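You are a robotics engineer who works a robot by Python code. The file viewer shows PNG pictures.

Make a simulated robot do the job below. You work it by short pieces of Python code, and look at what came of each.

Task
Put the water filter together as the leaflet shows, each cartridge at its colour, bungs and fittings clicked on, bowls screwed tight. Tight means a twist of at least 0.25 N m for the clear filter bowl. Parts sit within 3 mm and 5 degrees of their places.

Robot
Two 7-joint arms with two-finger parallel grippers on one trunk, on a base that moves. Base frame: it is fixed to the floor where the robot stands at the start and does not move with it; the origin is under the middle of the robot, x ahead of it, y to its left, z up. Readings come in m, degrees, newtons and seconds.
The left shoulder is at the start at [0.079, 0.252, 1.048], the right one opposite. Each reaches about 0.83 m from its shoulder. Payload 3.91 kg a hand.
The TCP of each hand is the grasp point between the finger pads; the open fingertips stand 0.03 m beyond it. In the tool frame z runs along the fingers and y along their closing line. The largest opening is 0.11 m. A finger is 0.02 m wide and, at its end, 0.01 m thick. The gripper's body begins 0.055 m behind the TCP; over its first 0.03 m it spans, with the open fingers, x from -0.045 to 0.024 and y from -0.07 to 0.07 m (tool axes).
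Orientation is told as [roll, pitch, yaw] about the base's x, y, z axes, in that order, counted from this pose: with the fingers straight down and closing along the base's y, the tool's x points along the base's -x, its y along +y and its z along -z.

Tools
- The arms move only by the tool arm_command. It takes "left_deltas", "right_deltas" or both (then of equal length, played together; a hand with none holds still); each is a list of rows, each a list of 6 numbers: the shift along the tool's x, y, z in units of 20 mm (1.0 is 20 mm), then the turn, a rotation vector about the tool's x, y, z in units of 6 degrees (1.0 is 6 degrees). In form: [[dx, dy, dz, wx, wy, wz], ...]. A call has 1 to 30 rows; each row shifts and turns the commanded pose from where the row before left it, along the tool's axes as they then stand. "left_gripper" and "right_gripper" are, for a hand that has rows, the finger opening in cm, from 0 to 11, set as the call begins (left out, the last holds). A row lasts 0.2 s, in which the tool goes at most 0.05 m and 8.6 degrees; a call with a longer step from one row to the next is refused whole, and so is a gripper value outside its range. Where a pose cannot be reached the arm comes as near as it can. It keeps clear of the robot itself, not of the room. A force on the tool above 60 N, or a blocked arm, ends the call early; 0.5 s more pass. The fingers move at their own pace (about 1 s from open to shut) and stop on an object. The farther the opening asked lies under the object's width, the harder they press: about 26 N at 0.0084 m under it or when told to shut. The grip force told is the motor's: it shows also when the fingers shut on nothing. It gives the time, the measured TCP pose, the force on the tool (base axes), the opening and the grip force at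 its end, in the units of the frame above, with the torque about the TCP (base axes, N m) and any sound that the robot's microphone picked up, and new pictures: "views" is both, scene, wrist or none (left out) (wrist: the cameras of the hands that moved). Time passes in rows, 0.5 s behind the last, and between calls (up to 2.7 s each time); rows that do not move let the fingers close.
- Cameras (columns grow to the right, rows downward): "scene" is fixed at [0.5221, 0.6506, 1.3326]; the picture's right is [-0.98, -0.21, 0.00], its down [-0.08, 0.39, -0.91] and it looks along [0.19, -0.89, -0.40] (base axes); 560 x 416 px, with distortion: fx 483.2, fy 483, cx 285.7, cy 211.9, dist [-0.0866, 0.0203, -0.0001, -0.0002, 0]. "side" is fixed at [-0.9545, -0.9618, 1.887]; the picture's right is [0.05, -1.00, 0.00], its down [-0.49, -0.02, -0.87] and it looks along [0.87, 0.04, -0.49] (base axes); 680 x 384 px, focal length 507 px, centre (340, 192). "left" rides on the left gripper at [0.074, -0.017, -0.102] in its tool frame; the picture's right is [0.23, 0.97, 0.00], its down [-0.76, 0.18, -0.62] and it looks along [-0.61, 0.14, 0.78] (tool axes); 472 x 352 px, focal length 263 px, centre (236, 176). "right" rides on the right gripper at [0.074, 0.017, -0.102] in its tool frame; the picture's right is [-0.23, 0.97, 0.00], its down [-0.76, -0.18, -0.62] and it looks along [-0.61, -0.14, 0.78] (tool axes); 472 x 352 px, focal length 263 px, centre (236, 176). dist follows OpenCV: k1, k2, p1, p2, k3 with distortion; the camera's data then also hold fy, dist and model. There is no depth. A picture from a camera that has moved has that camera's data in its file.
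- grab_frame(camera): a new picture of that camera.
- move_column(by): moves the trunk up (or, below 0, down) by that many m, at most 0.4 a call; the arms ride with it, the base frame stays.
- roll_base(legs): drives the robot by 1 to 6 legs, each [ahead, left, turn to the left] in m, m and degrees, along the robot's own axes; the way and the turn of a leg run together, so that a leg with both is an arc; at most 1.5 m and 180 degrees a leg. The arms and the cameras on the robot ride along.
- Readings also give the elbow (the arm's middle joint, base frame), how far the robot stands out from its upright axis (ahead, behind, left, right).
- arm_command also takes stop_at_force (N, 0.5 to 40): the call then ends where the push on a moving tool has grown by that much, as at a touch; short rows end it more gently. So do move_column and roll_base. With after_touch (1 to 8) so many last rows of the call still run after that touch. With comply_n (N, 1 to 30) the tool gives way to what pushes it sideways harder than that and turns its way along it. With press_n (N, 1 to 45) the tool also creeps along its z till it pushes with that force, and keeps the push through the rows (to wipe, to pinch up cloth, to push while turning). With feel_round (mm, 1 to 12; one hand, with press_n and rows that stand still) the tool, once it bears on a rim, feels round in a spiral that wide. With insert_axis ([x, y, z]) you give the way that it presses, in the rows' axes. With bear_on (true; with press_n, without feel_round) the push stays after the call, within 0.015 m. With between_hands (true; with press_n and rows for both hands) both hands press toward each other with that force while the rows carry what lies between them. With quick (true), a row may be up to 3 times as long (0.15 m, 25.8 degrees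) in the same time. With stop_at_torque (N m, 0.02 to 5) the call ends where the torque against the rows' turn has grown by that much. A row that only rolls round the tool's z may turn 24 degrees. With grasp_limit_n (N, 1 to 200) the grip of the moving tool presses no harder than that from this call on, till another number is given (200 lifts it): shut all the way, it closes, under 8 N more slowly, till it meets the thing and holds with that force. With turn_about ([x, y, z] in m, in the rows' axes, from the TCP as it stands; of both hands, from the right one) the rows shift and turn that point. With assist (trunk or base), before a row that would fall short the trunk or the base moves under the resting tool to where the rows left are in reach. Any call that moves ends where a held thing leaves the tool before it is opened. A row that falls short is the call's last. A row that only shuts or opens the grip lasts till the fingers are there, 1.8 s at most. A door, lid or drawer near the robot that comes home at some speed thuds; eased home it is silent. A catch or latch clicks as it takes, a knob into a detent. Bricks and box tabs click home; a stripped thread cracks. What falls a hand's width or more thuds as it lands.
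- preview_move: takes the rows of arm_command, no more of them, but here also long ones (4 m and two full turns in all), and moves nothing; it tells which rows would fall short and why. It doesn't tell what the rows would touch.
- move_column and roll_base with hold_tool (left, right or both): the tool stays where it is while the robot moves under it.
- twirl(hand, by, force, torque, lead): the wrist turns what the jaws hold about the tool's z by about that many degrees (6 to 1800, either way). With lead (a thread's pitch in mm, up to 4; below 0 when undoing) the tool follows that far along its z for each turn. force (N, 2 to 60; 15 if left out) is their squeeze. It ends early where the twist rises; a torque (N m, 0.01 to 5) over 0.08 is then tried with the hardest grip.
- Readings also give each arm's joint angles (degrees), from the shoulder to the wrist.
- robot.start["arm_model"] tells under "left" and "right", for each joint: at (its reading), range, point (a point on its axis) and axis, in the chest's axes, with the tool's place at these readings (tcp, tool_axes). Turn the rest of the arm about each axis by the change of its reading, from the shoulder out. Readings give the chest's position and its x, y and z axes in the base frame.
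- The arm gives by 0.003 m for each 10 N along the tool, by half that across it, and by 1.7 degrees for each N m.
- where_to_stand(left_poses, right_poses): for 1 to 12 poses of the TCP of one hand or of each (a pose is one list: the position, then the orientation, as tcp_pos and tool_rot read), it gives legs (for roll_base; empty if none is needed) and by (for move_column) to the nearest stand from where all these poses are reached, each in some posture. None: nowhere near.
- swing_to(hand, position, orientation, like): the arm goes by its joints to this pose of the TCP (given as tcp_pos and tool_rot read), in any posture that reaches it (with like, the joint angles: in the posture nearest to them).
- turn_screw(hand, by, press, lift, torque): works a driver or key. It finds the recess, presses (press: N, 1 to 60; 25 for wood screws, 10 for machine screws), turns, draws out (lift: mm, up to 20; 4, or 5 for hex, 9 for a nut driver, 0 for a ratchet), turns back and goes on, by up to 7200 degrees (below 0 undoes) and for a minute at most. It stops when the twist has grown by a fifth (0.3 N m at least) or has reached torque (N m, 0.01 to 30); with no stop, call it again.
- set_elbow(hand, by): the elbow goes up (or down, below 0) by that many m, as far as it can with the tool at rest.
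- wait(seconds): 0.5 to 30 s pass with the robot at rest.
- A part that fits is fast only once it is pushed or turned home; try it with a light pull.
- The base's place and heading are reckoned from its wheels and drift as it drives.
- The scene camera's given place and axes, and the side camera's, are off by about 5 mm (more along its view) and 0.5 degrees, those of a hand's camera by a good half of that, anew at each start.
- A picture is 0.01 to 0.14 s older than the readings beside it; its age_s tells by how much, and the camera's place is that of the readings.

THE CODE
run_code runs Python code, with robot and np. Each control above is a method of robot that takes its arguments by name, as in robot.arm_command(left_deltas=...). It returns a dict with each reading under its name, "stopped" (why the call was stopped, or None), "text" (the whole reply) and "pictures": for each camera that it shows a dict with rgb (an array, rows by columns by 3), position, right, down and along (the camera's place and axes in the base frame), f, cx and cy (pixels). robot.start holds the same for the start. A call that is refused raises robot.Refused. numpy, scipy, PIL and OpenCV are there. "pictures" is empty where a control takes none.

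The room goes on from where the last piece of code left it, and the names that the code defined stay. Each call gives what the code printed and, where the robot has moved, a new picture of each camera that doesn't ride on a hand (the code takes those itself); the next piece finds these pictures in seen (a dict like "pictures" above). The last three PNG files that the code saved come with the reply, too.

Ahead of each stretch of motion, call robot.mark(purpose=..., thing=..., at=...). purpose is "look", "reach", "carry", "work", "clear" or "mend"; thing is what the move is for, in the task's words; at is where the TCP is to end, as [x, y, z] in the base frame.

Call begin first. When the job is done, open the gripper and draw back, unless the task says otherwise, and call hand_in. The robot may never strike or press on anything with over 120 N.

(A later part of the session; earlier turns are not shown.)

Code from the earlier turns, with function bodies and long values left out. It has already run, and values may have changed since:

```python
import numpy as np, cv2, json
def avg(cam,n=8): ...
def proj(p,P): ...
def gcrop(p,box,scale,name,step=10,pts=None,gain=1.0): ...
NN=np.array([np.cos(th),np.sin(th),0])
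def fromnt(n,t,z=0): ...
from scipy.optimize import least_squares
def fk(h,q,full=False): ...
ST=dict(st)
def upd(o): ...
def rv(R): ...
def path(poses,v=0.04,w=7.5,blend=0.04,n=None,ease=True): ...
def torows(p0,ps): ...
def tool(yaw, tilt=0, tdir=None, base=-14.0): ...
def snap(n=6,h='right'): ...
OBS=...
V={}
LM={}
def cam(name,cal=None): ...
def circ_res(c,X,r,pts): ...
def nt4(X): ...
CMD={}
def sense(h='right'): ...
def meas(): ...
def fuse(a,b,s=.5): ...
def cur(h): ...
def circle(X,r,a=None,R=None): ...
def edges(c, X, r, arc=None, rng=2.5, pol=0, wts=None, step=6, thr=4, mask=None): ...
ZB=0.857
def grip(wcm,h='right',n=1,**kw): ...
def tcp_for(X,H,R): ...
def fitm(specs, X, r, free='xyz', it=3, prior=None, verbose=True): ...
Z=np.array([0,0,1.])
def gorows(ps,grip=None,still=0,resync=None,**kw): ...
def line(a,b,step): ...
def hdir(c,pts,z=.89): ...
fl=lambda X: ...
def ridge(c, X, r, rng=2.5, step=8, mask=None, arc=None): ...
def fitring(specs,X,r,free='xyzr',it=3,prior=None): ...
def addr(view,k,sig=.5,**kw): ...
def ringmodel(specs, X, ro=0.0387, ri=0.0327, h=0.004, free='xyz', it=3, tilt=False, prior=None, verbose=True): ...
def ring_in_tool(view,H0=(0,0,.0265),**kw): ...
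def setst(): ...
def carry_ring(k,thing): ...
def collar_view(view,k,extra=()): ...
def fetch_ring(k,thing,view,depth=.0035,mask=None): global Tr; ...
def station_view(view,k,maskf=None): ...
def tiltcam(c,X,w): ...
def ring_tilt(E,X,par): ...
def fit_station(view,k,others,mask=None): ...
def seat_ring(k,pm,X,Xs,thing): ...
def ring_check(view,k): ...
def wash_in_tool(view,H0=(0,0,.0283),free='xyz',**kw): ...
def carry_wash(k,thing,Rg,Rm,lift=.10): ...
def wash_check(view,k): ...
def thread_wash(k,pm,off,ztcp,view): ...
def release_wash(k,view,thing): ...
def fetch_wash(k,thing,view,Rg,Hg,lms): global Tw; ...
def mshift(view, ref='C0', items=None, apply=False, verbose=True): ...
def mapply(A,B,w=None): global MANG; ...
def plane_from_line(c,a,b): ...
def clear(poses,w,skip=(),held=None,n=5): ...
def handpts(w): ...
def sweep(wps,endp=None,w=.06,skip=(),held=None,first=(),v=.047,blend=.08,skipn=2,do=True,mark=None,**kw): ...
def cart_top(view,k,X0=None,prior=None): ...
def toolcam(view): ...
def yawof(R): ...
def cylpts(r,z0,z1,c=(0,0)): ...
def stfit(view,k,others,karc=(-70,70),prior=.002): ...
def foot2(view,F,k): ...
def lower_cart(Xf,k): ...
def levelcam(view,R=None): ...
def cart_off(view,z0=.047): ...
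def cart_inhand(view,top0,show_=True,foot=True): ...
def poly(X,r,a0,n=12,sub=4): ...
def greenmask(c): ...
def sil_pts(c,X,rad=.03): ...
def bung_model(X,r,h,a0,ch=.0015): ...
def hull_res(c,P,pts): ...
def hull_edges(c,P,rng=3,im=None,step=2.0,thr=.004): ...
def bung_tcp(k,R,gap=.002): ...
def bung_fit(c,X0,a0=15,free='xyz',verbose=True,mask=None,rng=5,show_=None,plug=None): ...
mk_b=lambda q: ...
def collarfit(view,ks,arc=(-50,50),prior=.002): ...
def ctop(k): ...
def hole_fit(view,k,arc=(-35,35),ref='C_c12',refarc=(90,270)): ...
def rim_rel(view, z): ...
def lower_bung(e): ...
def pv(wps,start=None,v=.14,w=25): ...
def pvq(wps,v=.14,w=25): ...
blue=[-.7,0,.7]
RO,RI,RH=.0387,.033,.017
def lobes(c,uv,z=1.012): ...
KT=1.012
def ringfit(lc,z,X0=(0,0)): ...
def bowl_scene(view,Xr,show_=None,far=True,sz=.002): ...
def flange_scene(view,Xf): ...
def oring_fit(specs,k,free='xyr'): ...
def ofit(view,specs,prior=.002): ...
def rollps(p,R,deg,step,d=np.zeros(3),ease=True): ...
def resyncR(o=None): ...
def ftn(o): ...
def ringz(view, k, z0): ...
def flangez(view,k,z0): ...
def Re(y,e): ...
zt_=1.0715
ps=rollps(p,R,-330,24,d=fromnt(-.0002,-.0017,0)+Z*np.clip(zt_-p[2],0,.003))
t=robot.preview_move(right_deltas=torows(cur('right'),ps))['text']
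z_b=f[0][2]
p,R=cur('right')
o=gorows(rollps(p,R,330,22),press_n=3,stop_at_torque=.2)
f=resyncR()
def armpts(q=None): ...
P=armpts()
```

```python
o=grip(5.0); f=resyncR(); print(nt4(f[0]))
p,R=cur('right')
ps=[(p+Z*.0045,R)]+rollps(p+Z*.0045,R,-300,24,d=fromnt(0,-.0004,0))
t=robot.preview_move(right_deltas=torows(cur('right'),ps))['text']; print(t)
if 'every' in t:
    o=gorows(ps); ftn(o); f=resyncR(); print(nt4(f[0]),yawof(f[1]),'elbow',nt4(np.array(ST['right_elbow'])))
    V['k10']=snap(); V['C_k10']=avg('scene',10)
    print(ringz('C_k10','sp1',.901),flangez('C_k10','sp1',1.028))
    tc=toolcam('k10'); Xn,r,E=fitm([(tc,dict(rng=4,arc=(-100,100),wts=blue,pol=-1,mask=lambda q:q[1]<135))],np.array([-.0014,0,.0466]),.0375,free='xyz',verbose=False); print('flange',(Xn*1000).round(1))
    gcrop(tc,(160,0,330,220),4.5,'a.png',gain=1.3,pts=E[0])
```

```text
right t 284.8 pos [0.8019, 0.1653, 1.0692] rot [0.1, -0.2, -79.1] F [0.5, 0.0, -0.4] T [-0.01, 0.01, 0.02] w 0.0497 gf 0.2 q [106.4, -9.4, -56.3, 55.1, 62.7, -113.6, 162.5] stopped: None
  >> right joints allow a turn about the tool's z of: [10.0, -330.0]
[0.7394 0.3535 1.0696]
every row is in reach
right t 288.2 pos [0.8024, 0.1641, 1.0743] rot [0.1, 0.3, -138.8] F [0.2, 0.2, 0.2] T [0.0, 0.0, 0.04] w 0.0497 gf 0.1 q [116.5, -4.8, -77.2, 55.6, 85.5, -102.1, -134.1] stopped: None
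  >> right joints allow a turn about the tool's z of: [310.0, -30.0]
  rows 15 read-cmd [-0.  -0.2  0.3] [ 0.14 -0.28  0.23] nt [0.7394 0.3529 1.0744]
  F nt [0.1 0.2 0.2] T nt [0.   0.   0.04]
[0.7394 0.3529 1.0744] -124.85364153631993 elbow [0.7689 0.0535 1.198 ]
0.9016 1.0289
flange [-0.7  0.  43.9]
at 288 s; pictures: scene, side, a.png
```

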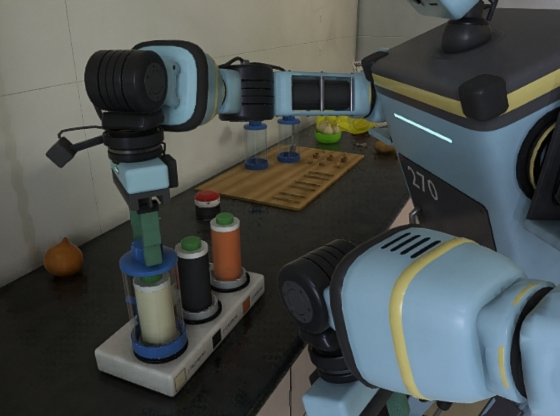

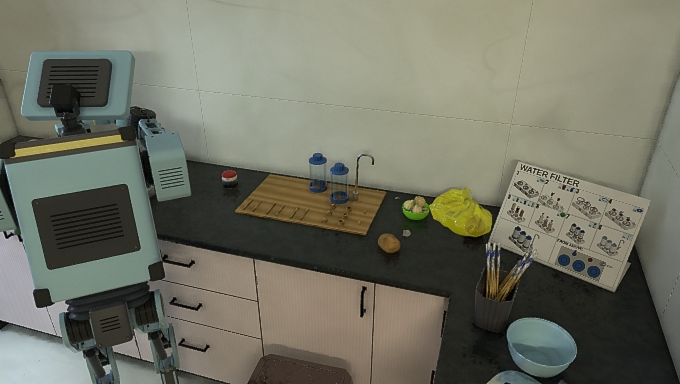

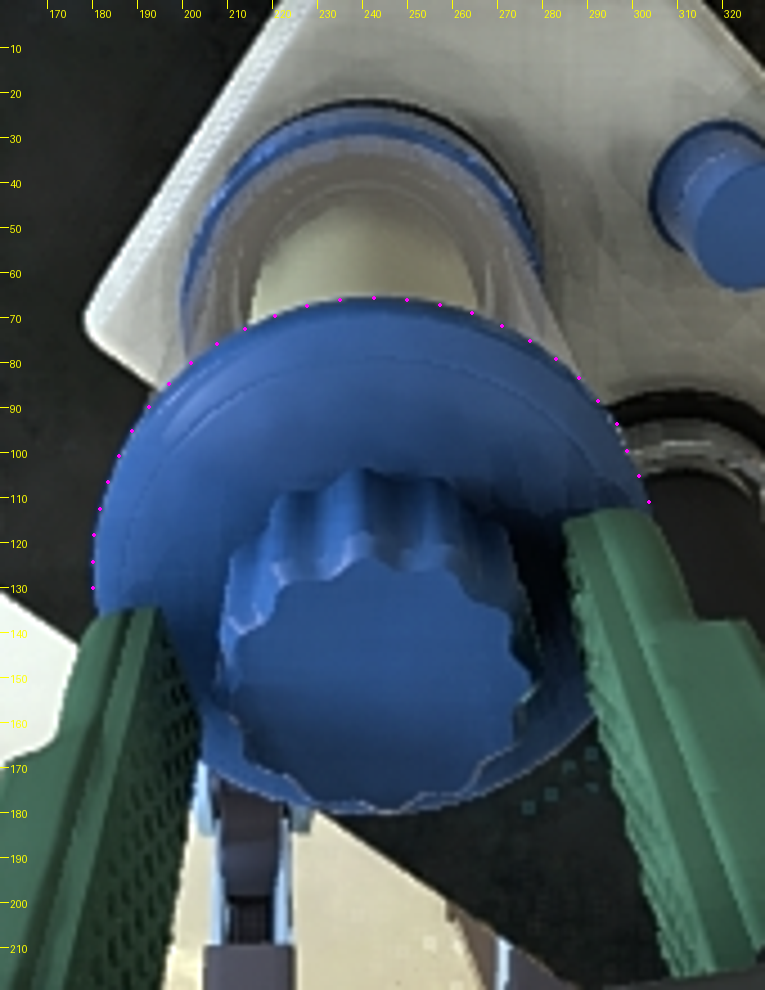

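```python
def screwps(deg,step,lead=.003,d=np.zeros(3),ease=True):
    p,R=cur('right'); ps=rollps(p,R,deg,step,d=d,ease=ease); out=[]; tot=0; Rp=R
    for q,Rq in ps:
        tot+=np.degrees(rv(Rp.T@Rq)[2]); Rp=Rq; out.append((q-Z*lead*tot/360,Rq))
    return out
def bowlz(name,k,zr):
    V['C_'+name]=avg('scene',10); r=(ringz('C_'+name,k,zr),flangez('C_'+name,k,zr+.127)); print('  ring, flange z',r); return r
o=grip(0); ftn(o); f=resyncR(); z_b=f[0][2]
o=gorows(screwps(270,22),stop_at_torque=.15); ftn(o)
f=resyncR(); print('yaw',yawof(f[1]),'dz',(f[0][2]-z_b)*1000,'elbow',nt4(np.array(ST['right_elbow'])))
zr=bowlz('k11','sp1',.8995)
gcrop(cam('C_k11'),(90,200,280,400),4.5,'b.png',step=20,gain=1.3)
```

```text
right t 289.1 pos [0.8026, 0.1638, 1.0744] rot [-0.1, 0.3, -138.8] F [1.1, 0.4, 0.1] T [0.03, 0.01, 0.0] w 0.0393 gf 25.3 q [116.5, -4.7, -77.2, 55.7, 85.5, -102.1, -134.1] stopped: None
  >> right joints allow a turn about the tool's z of: [310.0, -30.0]
  F nt [1.  0.7 0.1] T nt [0.03 0.02 0.  ]
right t 292.3 pos [0.8022, 0.1642, 1.0719] rot [-0.1, -0.1, -49.2] F [-0.1, -0.8, 2.4] T [-0.01, 0.01, 0.02] w 0.0393 gf 25.4 q [114.3, -5.8, -71.7, 55.1, 80.1, -105.5, 135.6] stopped: None
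  >> right joints allow a turn about the tool's z of: [40.0, -300.0]
  rows 14 read-cmd [-0.5  0.7 -0.3] [-0.1   0.01 -0.41] nt [0.7391 0.3534 1.0719]
  F nt [ 0.1 -0.8  2.4] T nt [-0.01  0.01  0.02]
yaw -35.26297411265564 dz -2.546319942286601 elbow [0.7627 0.0547 1.1858]
  ring, flange z (np.float64(0.8991), np.float64(1.0267))
at 292 s; pictures: scene, side, b.png
```

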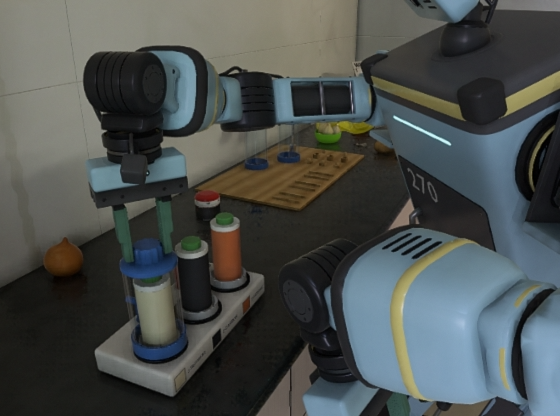

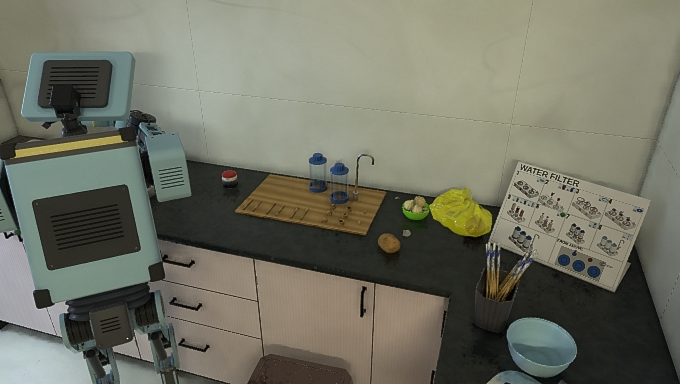

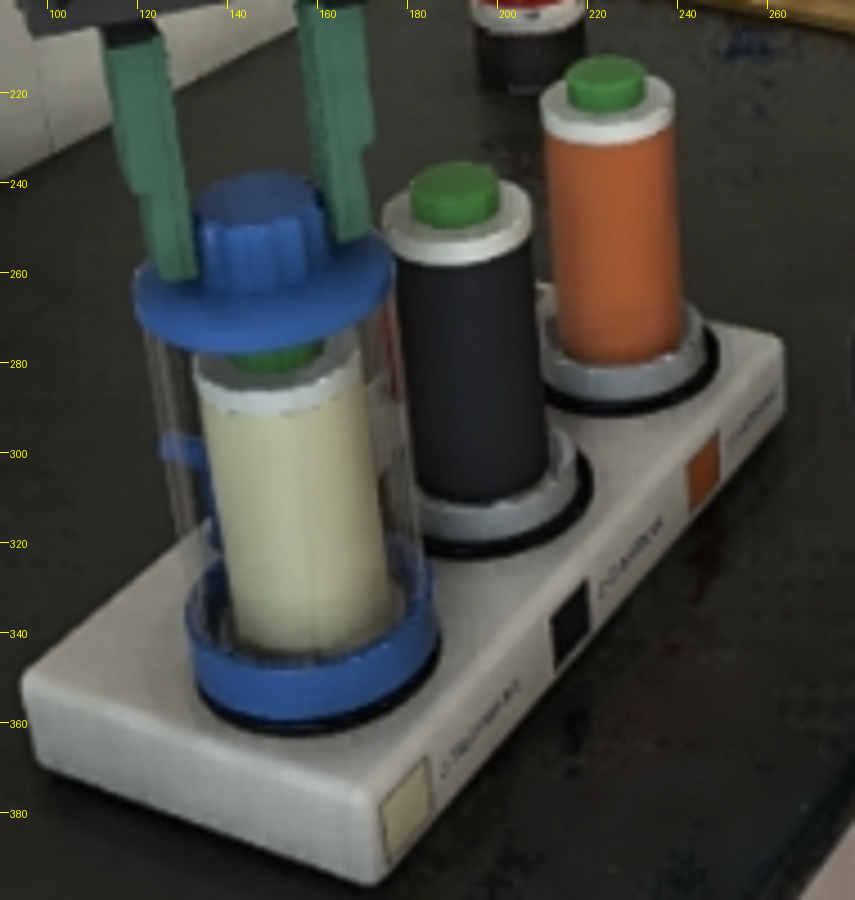

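```python
def regrip(deg=-270,d=np.zeros(3),w=4.9):
    o=grip(w); f=resyncR(); p,R=cur('right')
    o=gorows(rollps(p,R,deg,24,d=d)); ftn(o); resyncR()
    o=grip(0); ftn(o); return resyncR()
f=regrip(-270,Z*.0007); z_b=f[0][2]
o=gorows(screwps(280,15),stop_at_torque=.12); ftn(o)
f=resyncR(); print('yaw',yawof(f[1]),'dz',(f[0][2]-z_b)*1000,'elbow',nt4(np.array(ST['right_elbow'])))
zr=bowlz('k12','sp1',.897)
gcrop(cam('C_k12'),(90,200,280,400),4.5,'b.png',step=20,gain=1.3)
```

```text
right t 292.8 pos [0.8021, 0.1638, 1.0718] rot [-0.2, -0.2, -49.3] F [0.0, 0.3, 0.1] T [0.0, -0.04, -0.02] w 0.0492 gf 0.0 q [114.2, -5.7, -71.7, 55.3, 80.0, -105.5, 135.9] stopped: None
  >> right joints allow a turn about the tool's z of: [40.0, -300.0]
right t 296.0 pos [0.8025, 0.1647, 1.0724] rot [0.0, 0.4, -139.0] F [-0.8, 0.7, 0.1] T [0.02, 0.0, 0.03] w 0.0492 gf 0.0 q [116.0, -4.8, -77.0, 55.8, 85.1, -102.1, -133.8] stopped: None
  >> right joints allow a turn about the tool's z of: [310.0, -30.0]
  rows 13 read-cmd [ 0.1  0.1 -0.2] [ 0.18 -0.23  0.3 ] nt [0.7386 0.353  1.0721]
  F nt [-0.9  0.5  0.1] T nt [0.02 0.   0.03]
right t 297.0 pos [0.8026, 0.1646, 1.0724] rot [0.0, 0.3, -138.8] F [0.9, 0.9, 0.5] T [0.02, 0.01, -0.02] w 0.039 gf 26.2 q [116.0, -4.7, -77.0, 55.8, 85.0, -102.1, -134.0] stopped: None
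  >> right joints allow a turn about the tool's z of: [310.0, -30.0]
  F nt [0.7 1.1 0.5] T nt [ 0.02  0.01 -0.02]
right t 301.4 pos [0.8034, 0.1644, 1.07] rot [0.0, 0.0, -59.3] F [0.1, 0.0, -0.8] T [-0.01, -0.06, 0.04] w 0.039 gf 26.0 q [113.2, -5.9, -70.4, 55.4, 78.4, -106.1, 145.6] stopped: None
  >> right joints allow a turn about the tool's z of: [30.0, -310.0]
  rows 20 read-cmd [ 0.8  0.1 -0.2] [-0.06 -0.06 -0.34] nt [0.7393 0.3531 1.0701]
  F nt [ 0.1  0.  -0.8] T nt [ 0.   -0.06  0.04]
yaw -45.242117657080996 dz -2.4880705469767506 elbow [0.7643 0.0592 1.1814]
  ring, flange z (np.float64(0.8968), np.float64(1.0244))
at 301 s; pictures: scene, side, b.png
```

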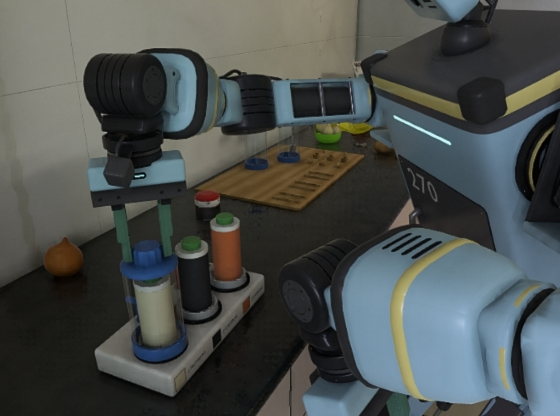

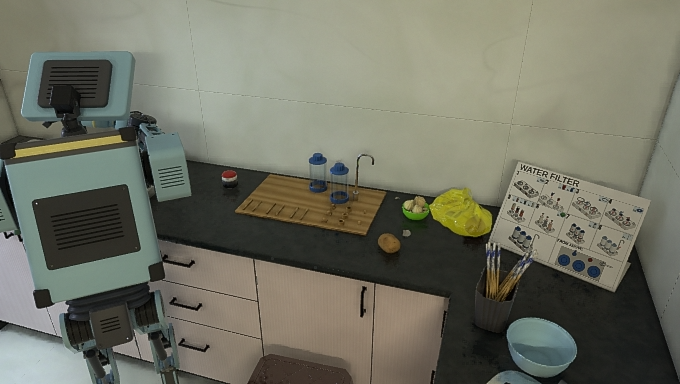

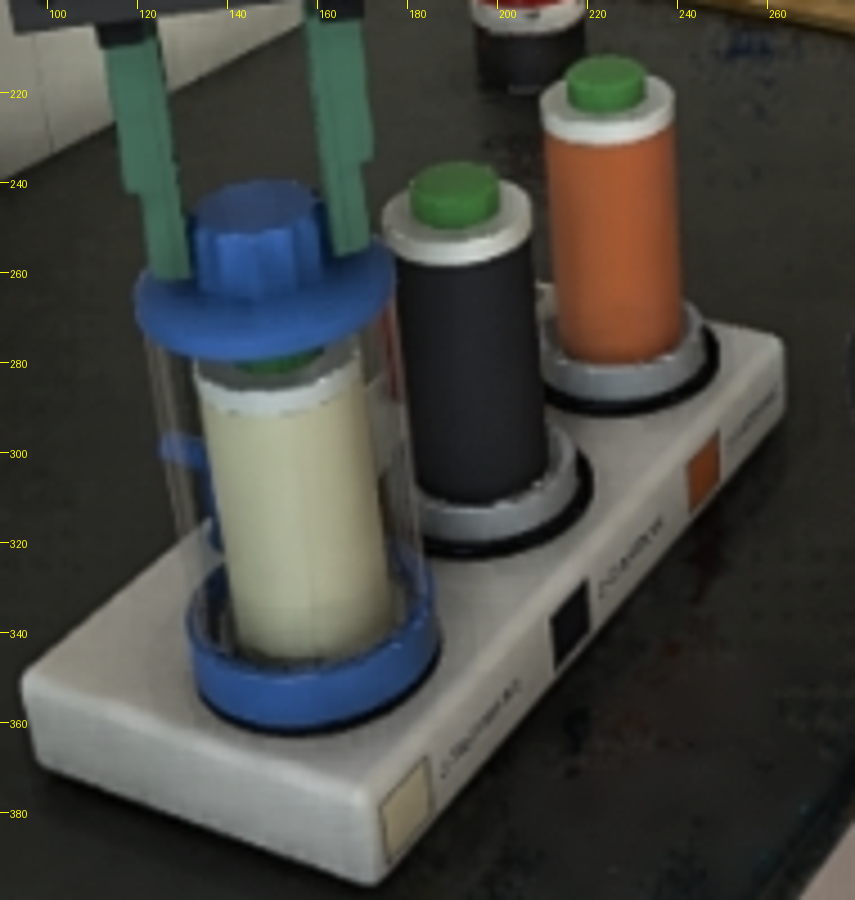

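```python
f=regrip(-270); z_b=f[0][2]; y_b=yawof(f[1]); q_b=ST['right_joint angles'][6]
o=gorows(screwps(265,9,ease=False),stop_at_torque=.12); ftn(o)
f=resyncR(); print('turned',(y_b-yawof(f[1]))%360,'dz',(f[0][2]-z_b)*1000,'elbow',nt4(np.array(ST['right_elbow'])))
zr=bowlz('k13','sp1',.8955)
gcrop(cam('C_k13'),(90,200,280,400),4.5,'b.png',step=20,gain=1.3)
```

```text
right t 301.9 pos [0.8032, 0.1644, 1.0699] rot [0.0, 0.0, -59.3] F [1.1, -0.3, -0.5] T [0.0, -0.01, 0.04] w 0.0493 gf 0.1 q [113.2, -5.9, -70.4, 55.4, 78.4, -106.1, 145.6] stopped: None
  >> right joints allow a turn about the tool's z of: [30.0, -310.0]
right t 305.0 pos [0.8017, 0.1637, 1.0695] rot [0.1, -0.1, -148.8] F [-0.1, 0.1, 0.4] T [-0.01, -0.01, -0.01] w 0.0493 gf 0.0 q [116.3, -4.9, -76.7, 55.6, 85.0, -102.5, -124.1] stopped: None
  >> right joints allow a turn about the tool's z of: [300.0, -40.0]
  rows 13 read-cmd [-0.5 -0.5 -0.5] [-0.08  0.    0.43] nt [0.7386 0.3526 1.0695]
  F nt [-0.1  0.1  0.4] T nt [-0.01 -0.01 -0.01]
right t 305.9 pos [0.8017, 0.1636, 1.0695] rot [0.0, 0.0, -149.2] F [0.3, 0.2, -0.3] T [-0.04, -0.03, 0.03] w 0.0389 gf 25.6 q [116.3, -4.9, -76.7, 55.7, 85.0, -102.5, -123.7] stopped: None
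  >> right joints allow a turn about the tool's z of: [300.0, -40.0]
  F nt [ 0.2  0.3 -0.3] T nt [-0.03 -0.04  0.03]
right t 308.6 pos [0.8027, 0.1641, 1.0693] rot [-0.2, 0.2, 121.5] F [-2.0, -0.5, -0.6] T [-0.03, 0.06, -0.59] w 0.039 gf 25.8 q [116.4, -5.1, -76.4, 55.4, 84.6, -102.8, -34.6] stopped: stopped in row 12 (right hand): the torque grew by the amount asked; the commanded pose is now the measured one
  >> right joints allow a turn about the tool's z of: [210.0, -130.0]
  >> stopped in row 12 (right hand): the torque grew by the amount asked; the commanded pose is now the measured one
  rows 30 read-cmd [-0.6  1.5  0.9] [-4.1000e-01  1.1000e-01  1.7572e+02] nt [0.7384 0.3538 1.0688]
  F nt [-1.8 -1.  -0.6] T nt [-0.04  0.05 -0.59]
turned 89.28305784894644 dz -1.28217399675834 elbow [0.767  0.0543 1.1947]
  ring, flange z (np.float64(0.896), np.float64(1.0236))
at 309 s; pictures: scene, side, b.png
```

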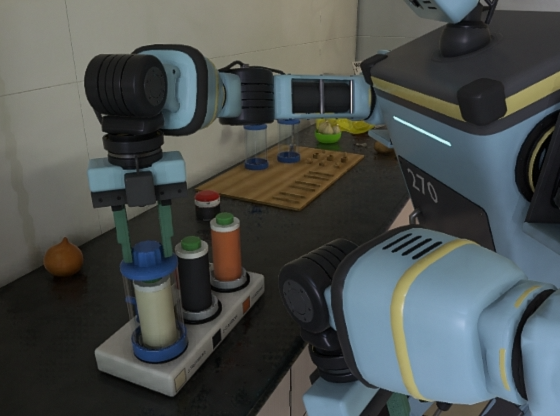

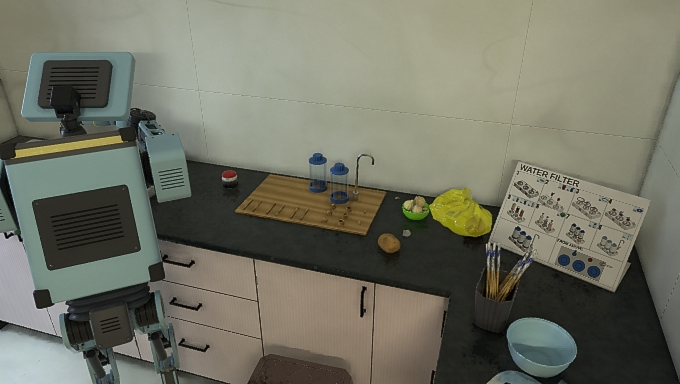

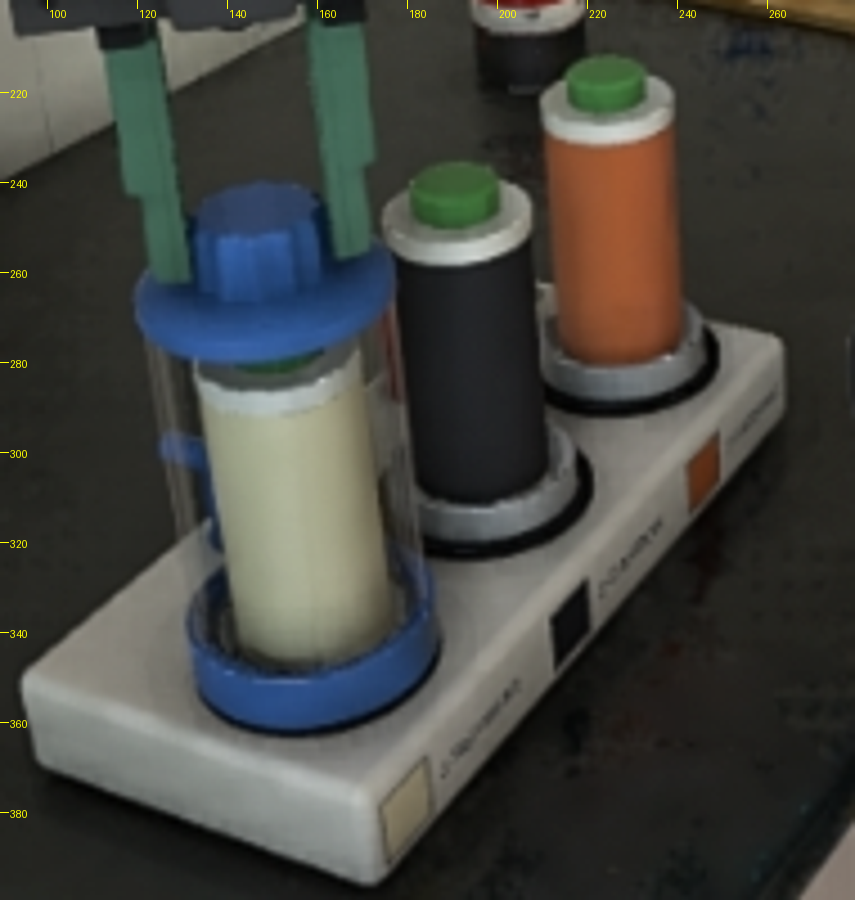

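```python
V['k13']=snap()
def nudge(deg,n=2,still=3):
    o=upd(robot.arm_command(right_deltas=[[0,0,0,0,0,deg/6/n]]*n+[[0.]*6]*still))
    print('nudge',deg,'yaw',round(yawof(meas()[1]),2),'J7',o['right_joint angles'][6],'F',o['right_contact_force'],'T',o['right_torque'],'w',o['right_grip_width'],[l for l in o['text'].split('\n') if 'heard' in l or 'mean' in l]); resyncR(); return o
o=nudge(2.0)
V['k14']=snap()
gcrop(cam('k13'),(190,80,300,200),5,'a.png',gain=1.5); gcrop(cam('k14'),(190,80,300,200),5,'b.png',gain=1.5)
```

```text
nudge 2.0 yaw 135.5 J7 -34.5 F [-0.5, 1.1, 0.8] T [0.01, -0.04, 0.28] w 0.0389 ['left_mean force: [-0.14, -0.33, -0.07]', 'right_mean force: [0.46, 0.28, 0.29]']
at 310 s; pictures: scene, side, a.png, b.png
```

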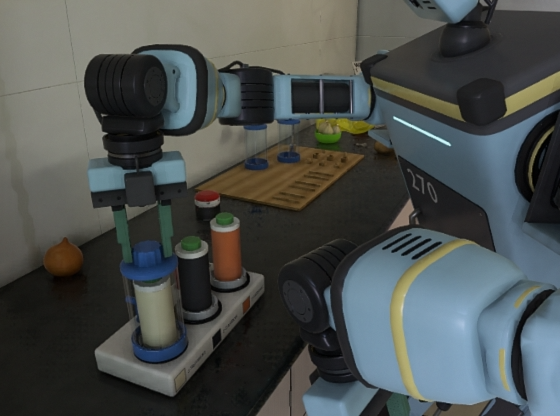

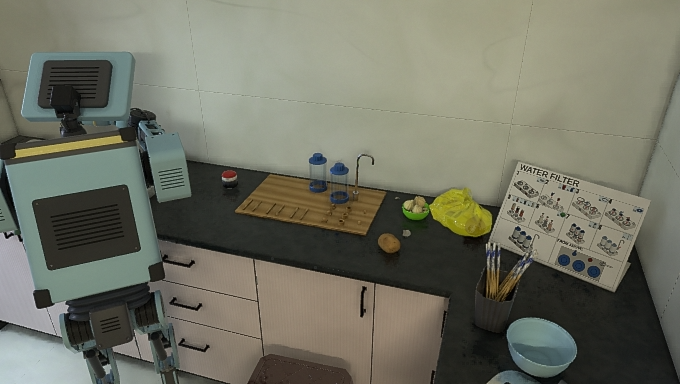

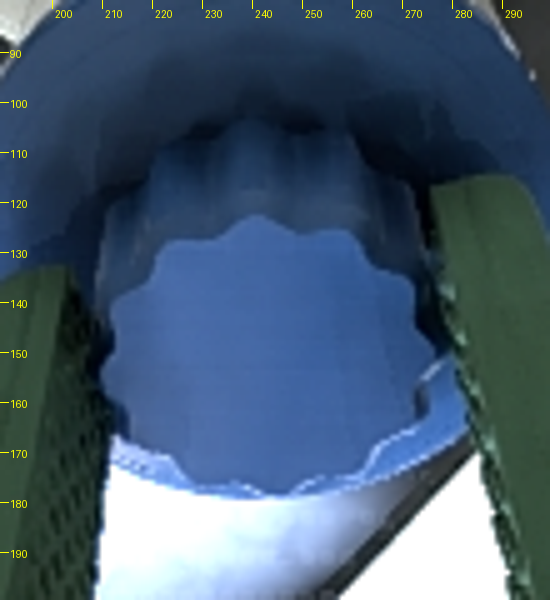

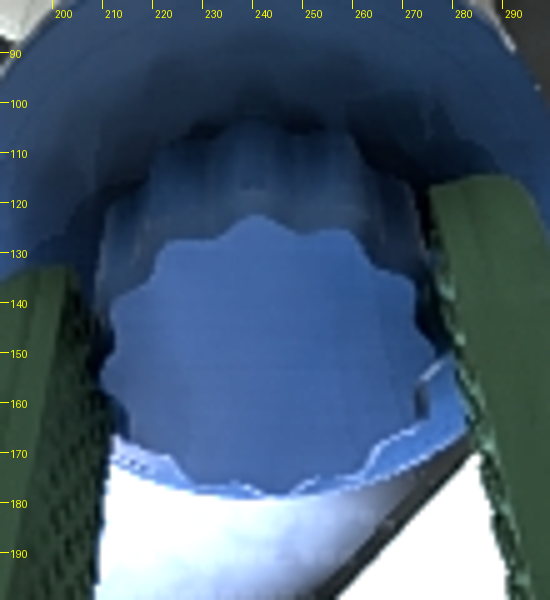

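```python
o=nudge(0.4,n=1,still=2)
V['C_k15']=avg('scene',10)
d=np.abs(cam('C_k15')['rgb'].astype(float)-cam('C_k12')['rgb'].astype(float))
gcrop(np.clip(d*4,0,255),(90,200,280,400),4,'a.png',step=20)
A_,B_=mshift('C_k15',items=[('sp3','coli|dcol',dict(pol=1,rng=3,arc=(-70,70)))])
```

```text
nudge 0.4 yaw 135.5 J7 -34.6 F [0.7, -1.9, -0.1] T [-0.01, 0.04, 0.55] w 0.0389 ['left_mean force: [-0.09, -0.07, -0.22]', 'right_mean force: [0.28, -1.85, 0.05]']
sp3 [-0.7  0.4  0. ] 0.25 22 24
at 310 s; pictures: scene, side, a.png
```

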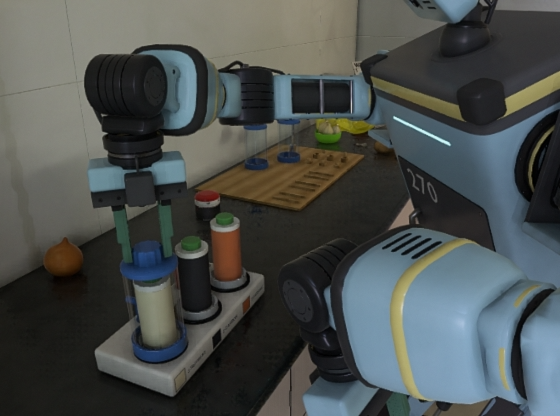

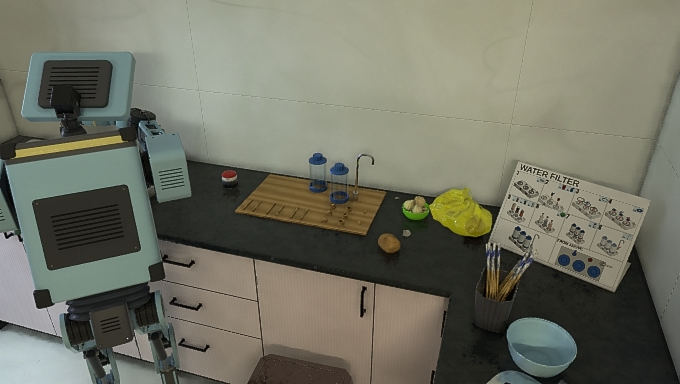

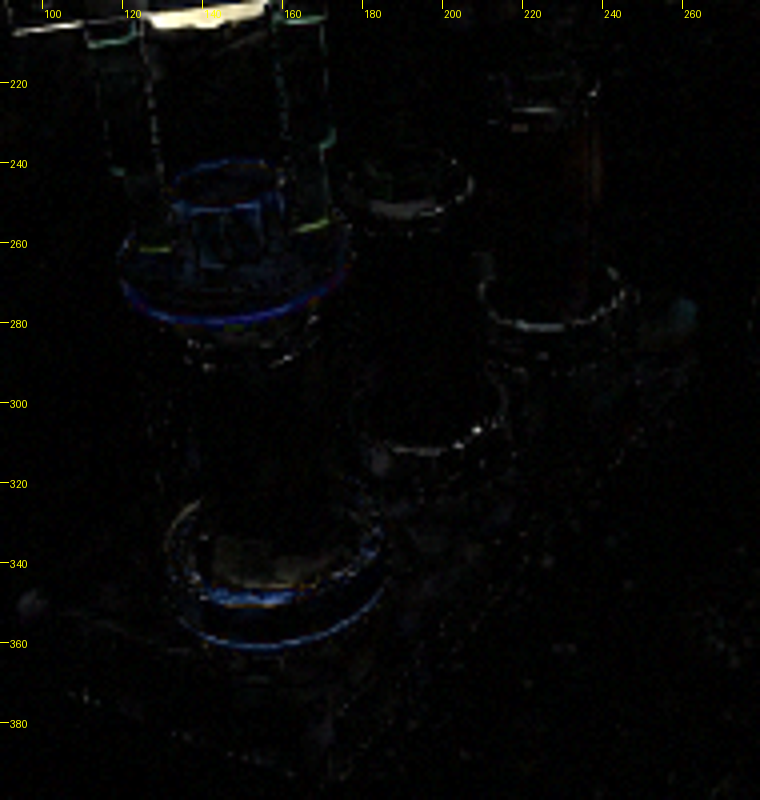

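```python
p,R=cur('right')
robot.mark(purpose='clear',thing='clear filter bowl',at=fl(p+Z*.04))
o=grip(5.0); f=resyncR(); p,R=cur('right')
OBS['k1']=(*nt4(LM['sp1'])[:2],.039,1.036); OBS['k1k']=(*nt4(LM['sp1'])[:2],.021,1.053)
Rg=tool(90,0)
LM['bowlB']=fromnt(1.0854,-.5150,KT)
tg=LM['bowlB']+Z*.0185
pre=(LM['bowlB']+Z*.043+Rg@np.array([.0014,0,0]),Rg)
first=[(p+Z*.012,R)]
wps=[(p+Z*.045,R),(fromnt(0.89,-0.05,1.11),tool(120)),(fromnt(1.06,-0.46,1.09),tool(93)),(pre[0]+Z*.012,Rg)]
o=sweep(wps,pre,w=.05,first=first,blend=.05,skipn=1,v=.049,mark=('reach','clear filter bowl',tg))
def bowl_hover(view,zt,X0=(0,0),show_='a.png',R=None):
    lc=levelcam(view,R); x=np.array([*X0,0.])
    for it in range(3):
        rg=6 if it==0 else 2
        en=edges(lc,np.r_[x[:2],.9832-zt+x[2]],.0371,arc=(-60,60),rng=rg,wts=blue,pol=-1)
        ef=edges(lc,np.r_[x[:2],.9889-zt+x[2]],.0371,arc=(125,235),rng=rg,wts=blue,pol=-1)
        er=edges(lc,np.r_[x[:2],ZB+RH-zt+x[2]],RO,arc=(-75,75),rng=min(rg,4),wts=[0,.3,1],pol=-1)
        o=least_squares(lambda x:np.r_[circ_res(lc,np.r_[x[:2],.9832-zt+x[2]],.0371,en),circ_res(lc,np.r_[x[:2],.9889-zt+x[2]],.0371,ef),.5*circ_res(lc,np.r_[x[:2],ZB+RH-zt+x[2]],RO,er),x[2]/.0005],x,x_scale=.001,loss='soft_l1',f_scale=.4); x=o.x
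    print('bowl at',(nt4(x)*1000).round(1),len(en),len(ef),len(er),np.median(np.abs(o.fun)).round(2))
    if show_: gcrop(lc,(170,10,320,180),5.5,show_,pts=np.vstack([en,ef,er,proj(lc,circle(np.r_[x[:2],1.0105-zt+x[2]],.0194,np.arange(0,360,30)+1))]),gain=1.3)
    return x
bowl_hover('k1',1.0556,show_=None)
if o:
    V['k16']=snap(); pm=fuse(meas(),sense())
    gcrop(cam('k16'),(0,0,472,352),2,'b.png',step=40)
    xb=bowl_hover('k16',pm[0][2],R=pm[1])
```

```text
right t 311.0 pos [0.8019, 0.1663, 1.0687] rot [-0.1, 0.3, 120.8] F [-0.5, -0.2, -0.2] T [0.0, 0.0, -0.04] w 0.0499 gf 0.1 q [116.4, -5.3, -76.3, 55.1, 84.5, -102.8, -33.7] stopped: None
  >> right joints allow a turn about the tool's z of: [210.0, -130.0]
clear [(('finger', 'bowlBk'), 0.0108), (('body', 'wall'), 0.0146), (('finger', 'k1k'), 0.0156), (('finger', 'bowlB'), 0.029), (('finger', 'k1'), 0.0321)]
24 every row is in reach
right t 316.2 pos [0.9244, -0.7675, 1.0571] rot [0.0, 0.1, 75.9] F [1.3, -0.7, -0.6] T [-0.01, -0.02, -0.01] w 0.0499 gf 0.2 q [115.6, 91.0, -70.2, 42.8, 73.6, -104.6, -99.4] stopped: None
  >> right joints allow a turn about the tool's z of: [270.0, -70.0]
  rows 24 read-cmd [-3.4 -4.5  2.6] [-0.09  0.06 -0.1 ] nt [ 1.082  -0.5209  1.0576]
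bowl at [ 1.2  2.  -0.1] 21 19 26 0.18
bowl at [-0.7  4.7  0.1] 4 2 11 0.41
at 316 s; pictures: scene, side, b.png, a.png
```

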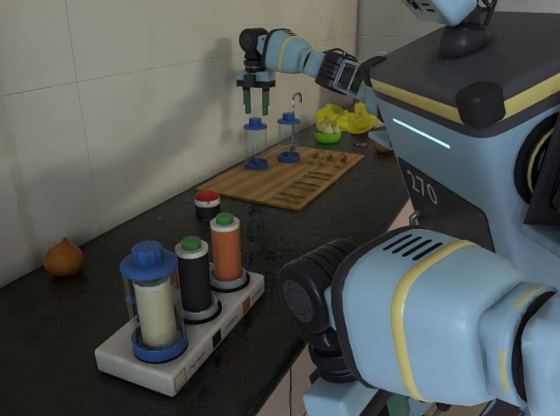

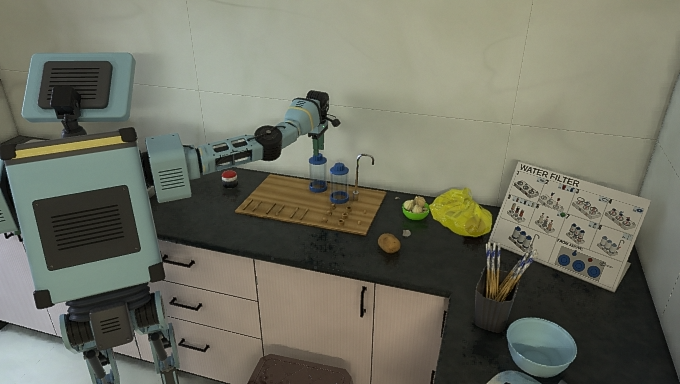

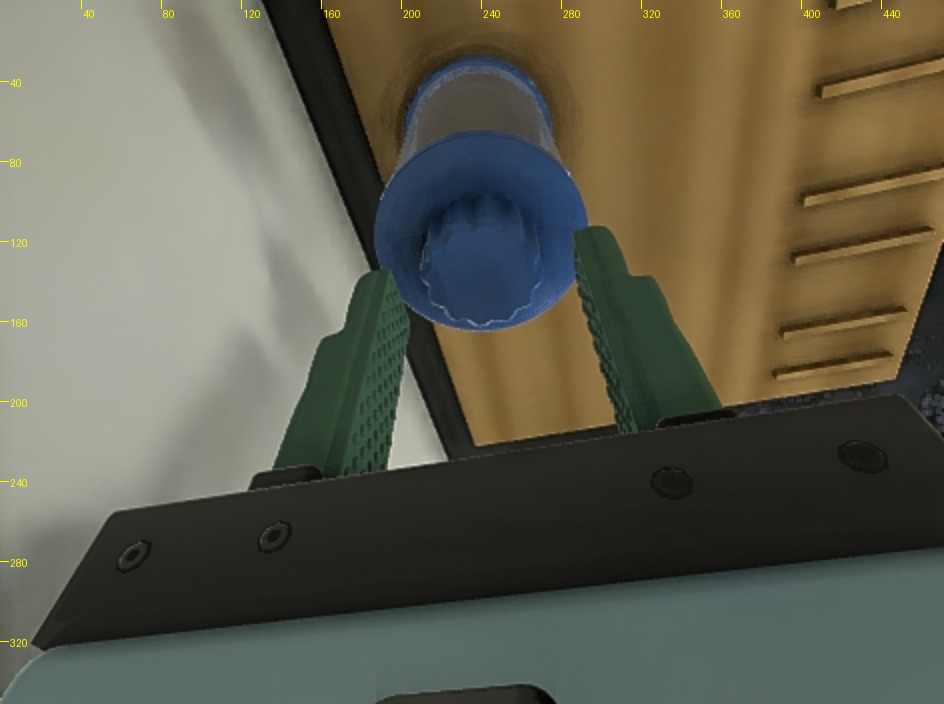

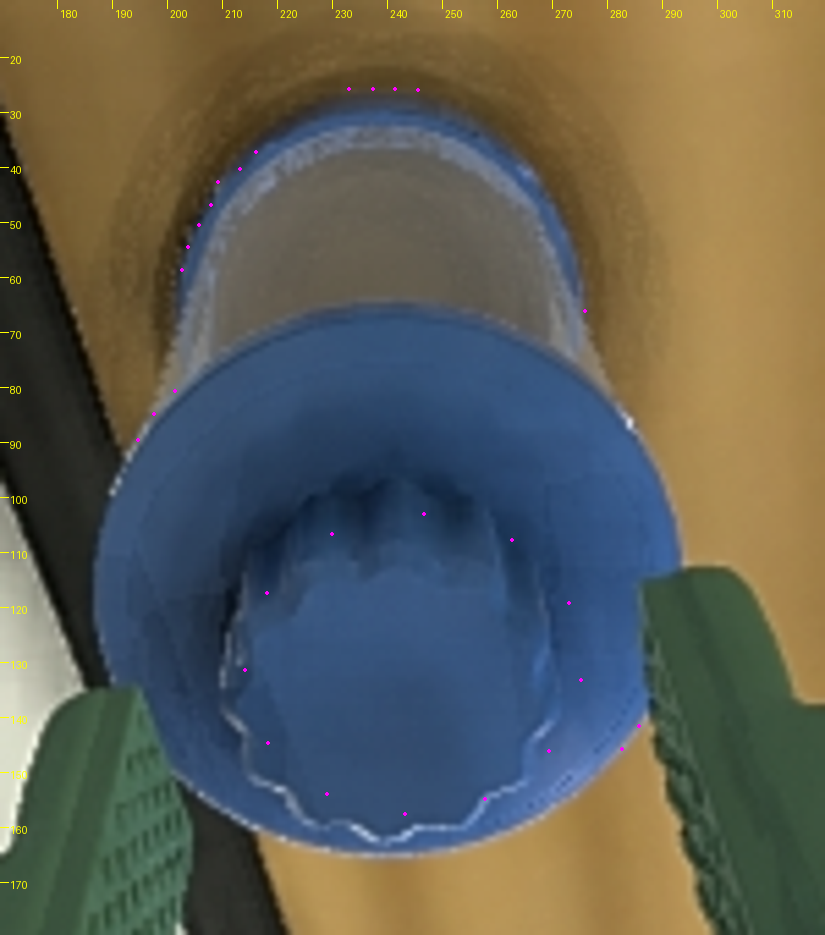

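```python
xb=bowl_hover('k16',pm[0][2],X0=fromnt(.003,.009)[:2],R=pm[1])
p,R=cur('right')
d=np.r_[xb[:2],0]-R@np.array([-.0014,-.0002,0]); d[2]=1.0305-pm[0][2]; print((nt4(d)*1000).round(1))
if np.hypot(*d[:2])<.012:
    a=(p+d*[1,1,.3],R)
    ps=path([(p,R),a],v=.008)+line(a,(p+d,R),.007)
    o=gorows(ps)
    V['k17']=snap(); pm=fuse(meas(),sense())
    xb=bowl_hover('k17',pm[0][2],X0=(R@np.array([-.0014,0,0]))[:2],R=pm[1],show_='b.png'); print('tool',(R.T@np.r_[xb[:2],0]*1000).round(1))
```

```text
bowl at [2.6 7.5 1.4] 21 19 26 0.15
[  2.4   6.1 -27.1]
right t 317.9 pos [0.9275, -0.7619, 1.0317] rot [0.0, 0.1, 75.9] F [0.6, 0.0, -0.6] T [0.03, -0.01, 0.03] w 0.0499 gf 0.1 q [111.5, 92.4, -74.2, 45.3, 80.4, -99.7, -96.9] stopped: None
  >> right joints allow a turn about the tool's z of: [260.0, -70.0]
  rows 6 read-cmd [-3.5 -4.7  4.1] [-0.07  0.03 -0.16] nt [ 1.0843 -0.515   1.032 ]
bowl at [-0.2  1.   2.3] 21 17 26 0.14
tool [-1.   0.2  0. ]
at 318 s; pictures: scene, side, a.png, b.png
```

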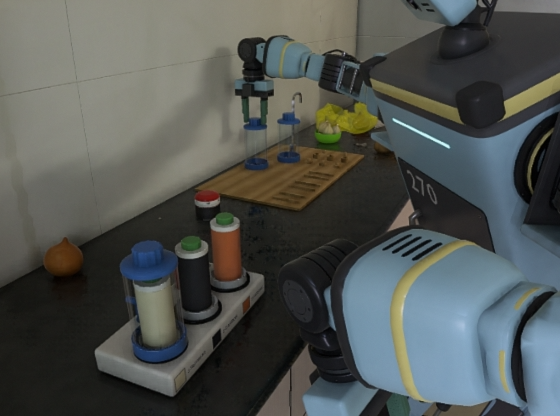

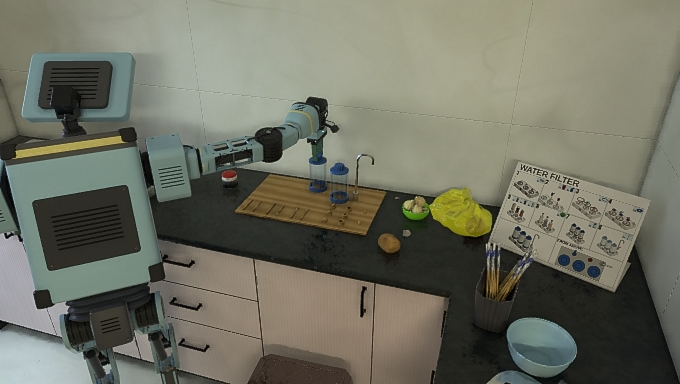

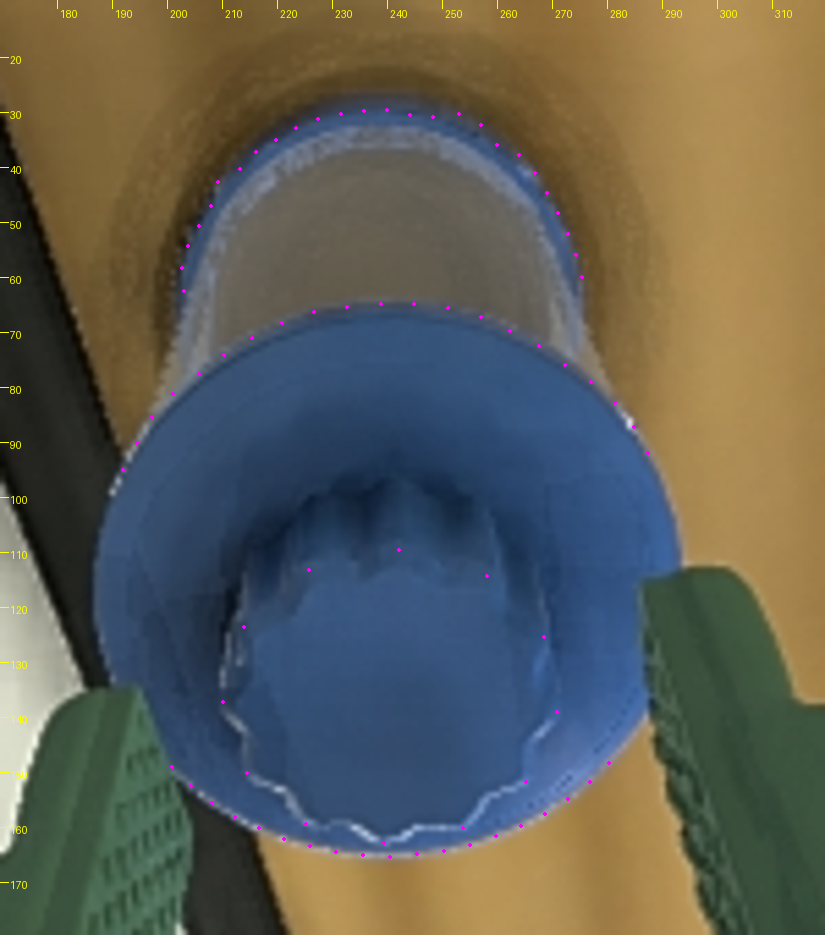

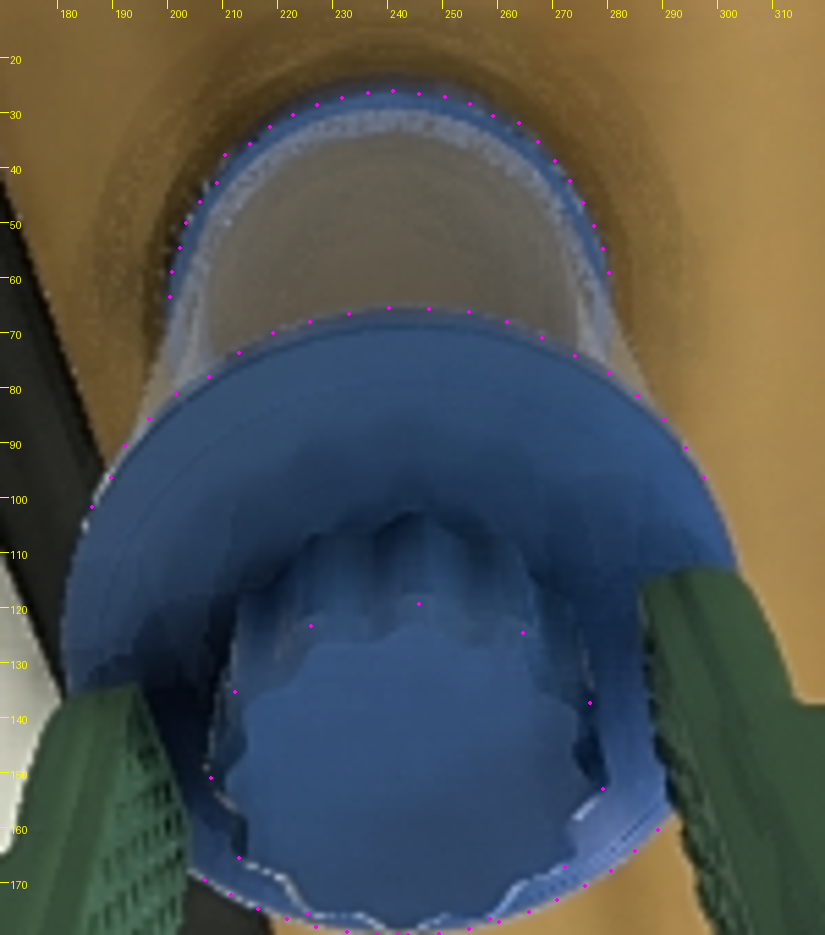

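```python
o=grip(0); f=fuse(meas(),sense()); CMD['right']=(f[0]-Z*.001,Rg)
V['k18']=snap()
xb=bowl_hover('k18',1.0297,X0=(Rg@np.array([-.001,0,0]))[:2],R=f[1],show_=None); print('tool',(Rg.T@np.r_[xb[:2],0]*1000).round(1))
Hr=np.array([0,0,.171])
heldk=np.vstack([circle(np.array([0,0,z]),RO,np.arange(0,360,15)) for z in np.linspace(.04,.172,8)])
for k in('bowlB','bowlBk'): OBS.pop(k,None)
def carry_plan(k,ys,via):
    R1=tool(ys,0); T=LM[k].copy(); T[2]=1.0265
    endp=(tcp_for(T,Hr,R1)-NN*.0015,R1); p0=cur('right'); y0=yawof(p0[1])%360
    first=[(p0[0]+Z*.010,p0[1])]
    wps=[(fromnt(*x[:3]),tool(y0+(ys-y0)*x[3])) for x in via]+[(endp[0]+fromnt(.003,-.011,.001),R1)]
    return wps,endp,first
via=[(1.07,-0.48,1.07,.03),(0.99,-0.22,1.14,.33),(0.85,0.04,1.20,.68),(0.775,0.19,1.202,.93)]
for ys in(260,240):
    wps,endp,first=carry_plan('sp2',ys,via)
    sweep(wps,endp,w=.039,held=heldk,first=first,blend=.08,v=.047,do=False)
    ps=path([cur('right')]+wps+[endp,(endp[0]-Z*.12,endp[1])],v=.14,w=25,ease=False)
    print(robot.preview_move(right_deltas=torows(cur('right'),ps))['text'])
```

```text
right t 318.8 pos [0.9274, -0.7618, 1.0315] rot [-0.1, 0.1, 75.9] F [-0.8, 0.5, 0.6] T [0.02, -0.02, 0.01] w 0.039 gf 25.8 q [111.4, 92.5, -74.3, 45.5, 80.5, -99.6, -96.9] stopped: None
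  >> right joints allow a turn about the tool's z of: [260.0, -70.0]
bowl at [0.3 0.9 0.1] 21 14 26 0.13
tool [-0.9 -0.3  0. ]
clear [(('held', 'c2b'), 0.0104), (('held', 'c3b'), 0.0117), (('held', 'k1'), 0.0198), (('held', 'c2'), 0.0206), (('held', 'c3'), 0.0221)]
28 right hand would fall short: row 22, 23, 24, 25, 26, 27, 28 (row 22: joint 2 at its end (1 is at the shoulder); short by 0.016 m and 4.0 degrees; another posture of the arm reaches the last pose; with assist the robot looks for a place from which the rows are in reach)
right hand would fall short: row 7, 8 (row 7: joint 2 at its end (1 is at the shoulder); short by 0.112 m and 25.0 degrees; another posture of the arm reaches the last pose; with assist the robot looks for a place from which the rows are in reach)
clear [(('held', 'c2b'), 0.0104), (('held', 'c3b'), 0.0117), (('held', 'k1'), 0.0198), (('held', 'c2'), 0.0206), (('held', 'c3'), 0.0221)]
25 right hand would fall short: row 20, 21, 22, 23, 24, 25 (row 20: joint 2 at its end (1 is at the shoulder); short by 0.036 m and 8.0 degrees; another posture of the arm reaches the last pose; with assist the robot looks for a place from which the rows are in reach)
right hand would fall short: row 6, 7, 8 (row 6: joint 2 at its end (1 is at the shoulder); short by 0.004 m and 1.0 degrees; another posture of the arm reaches the last pose; with assist the robot looks for a place from which the rows are in reach)
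at 319 s; pictures: scene, side
```

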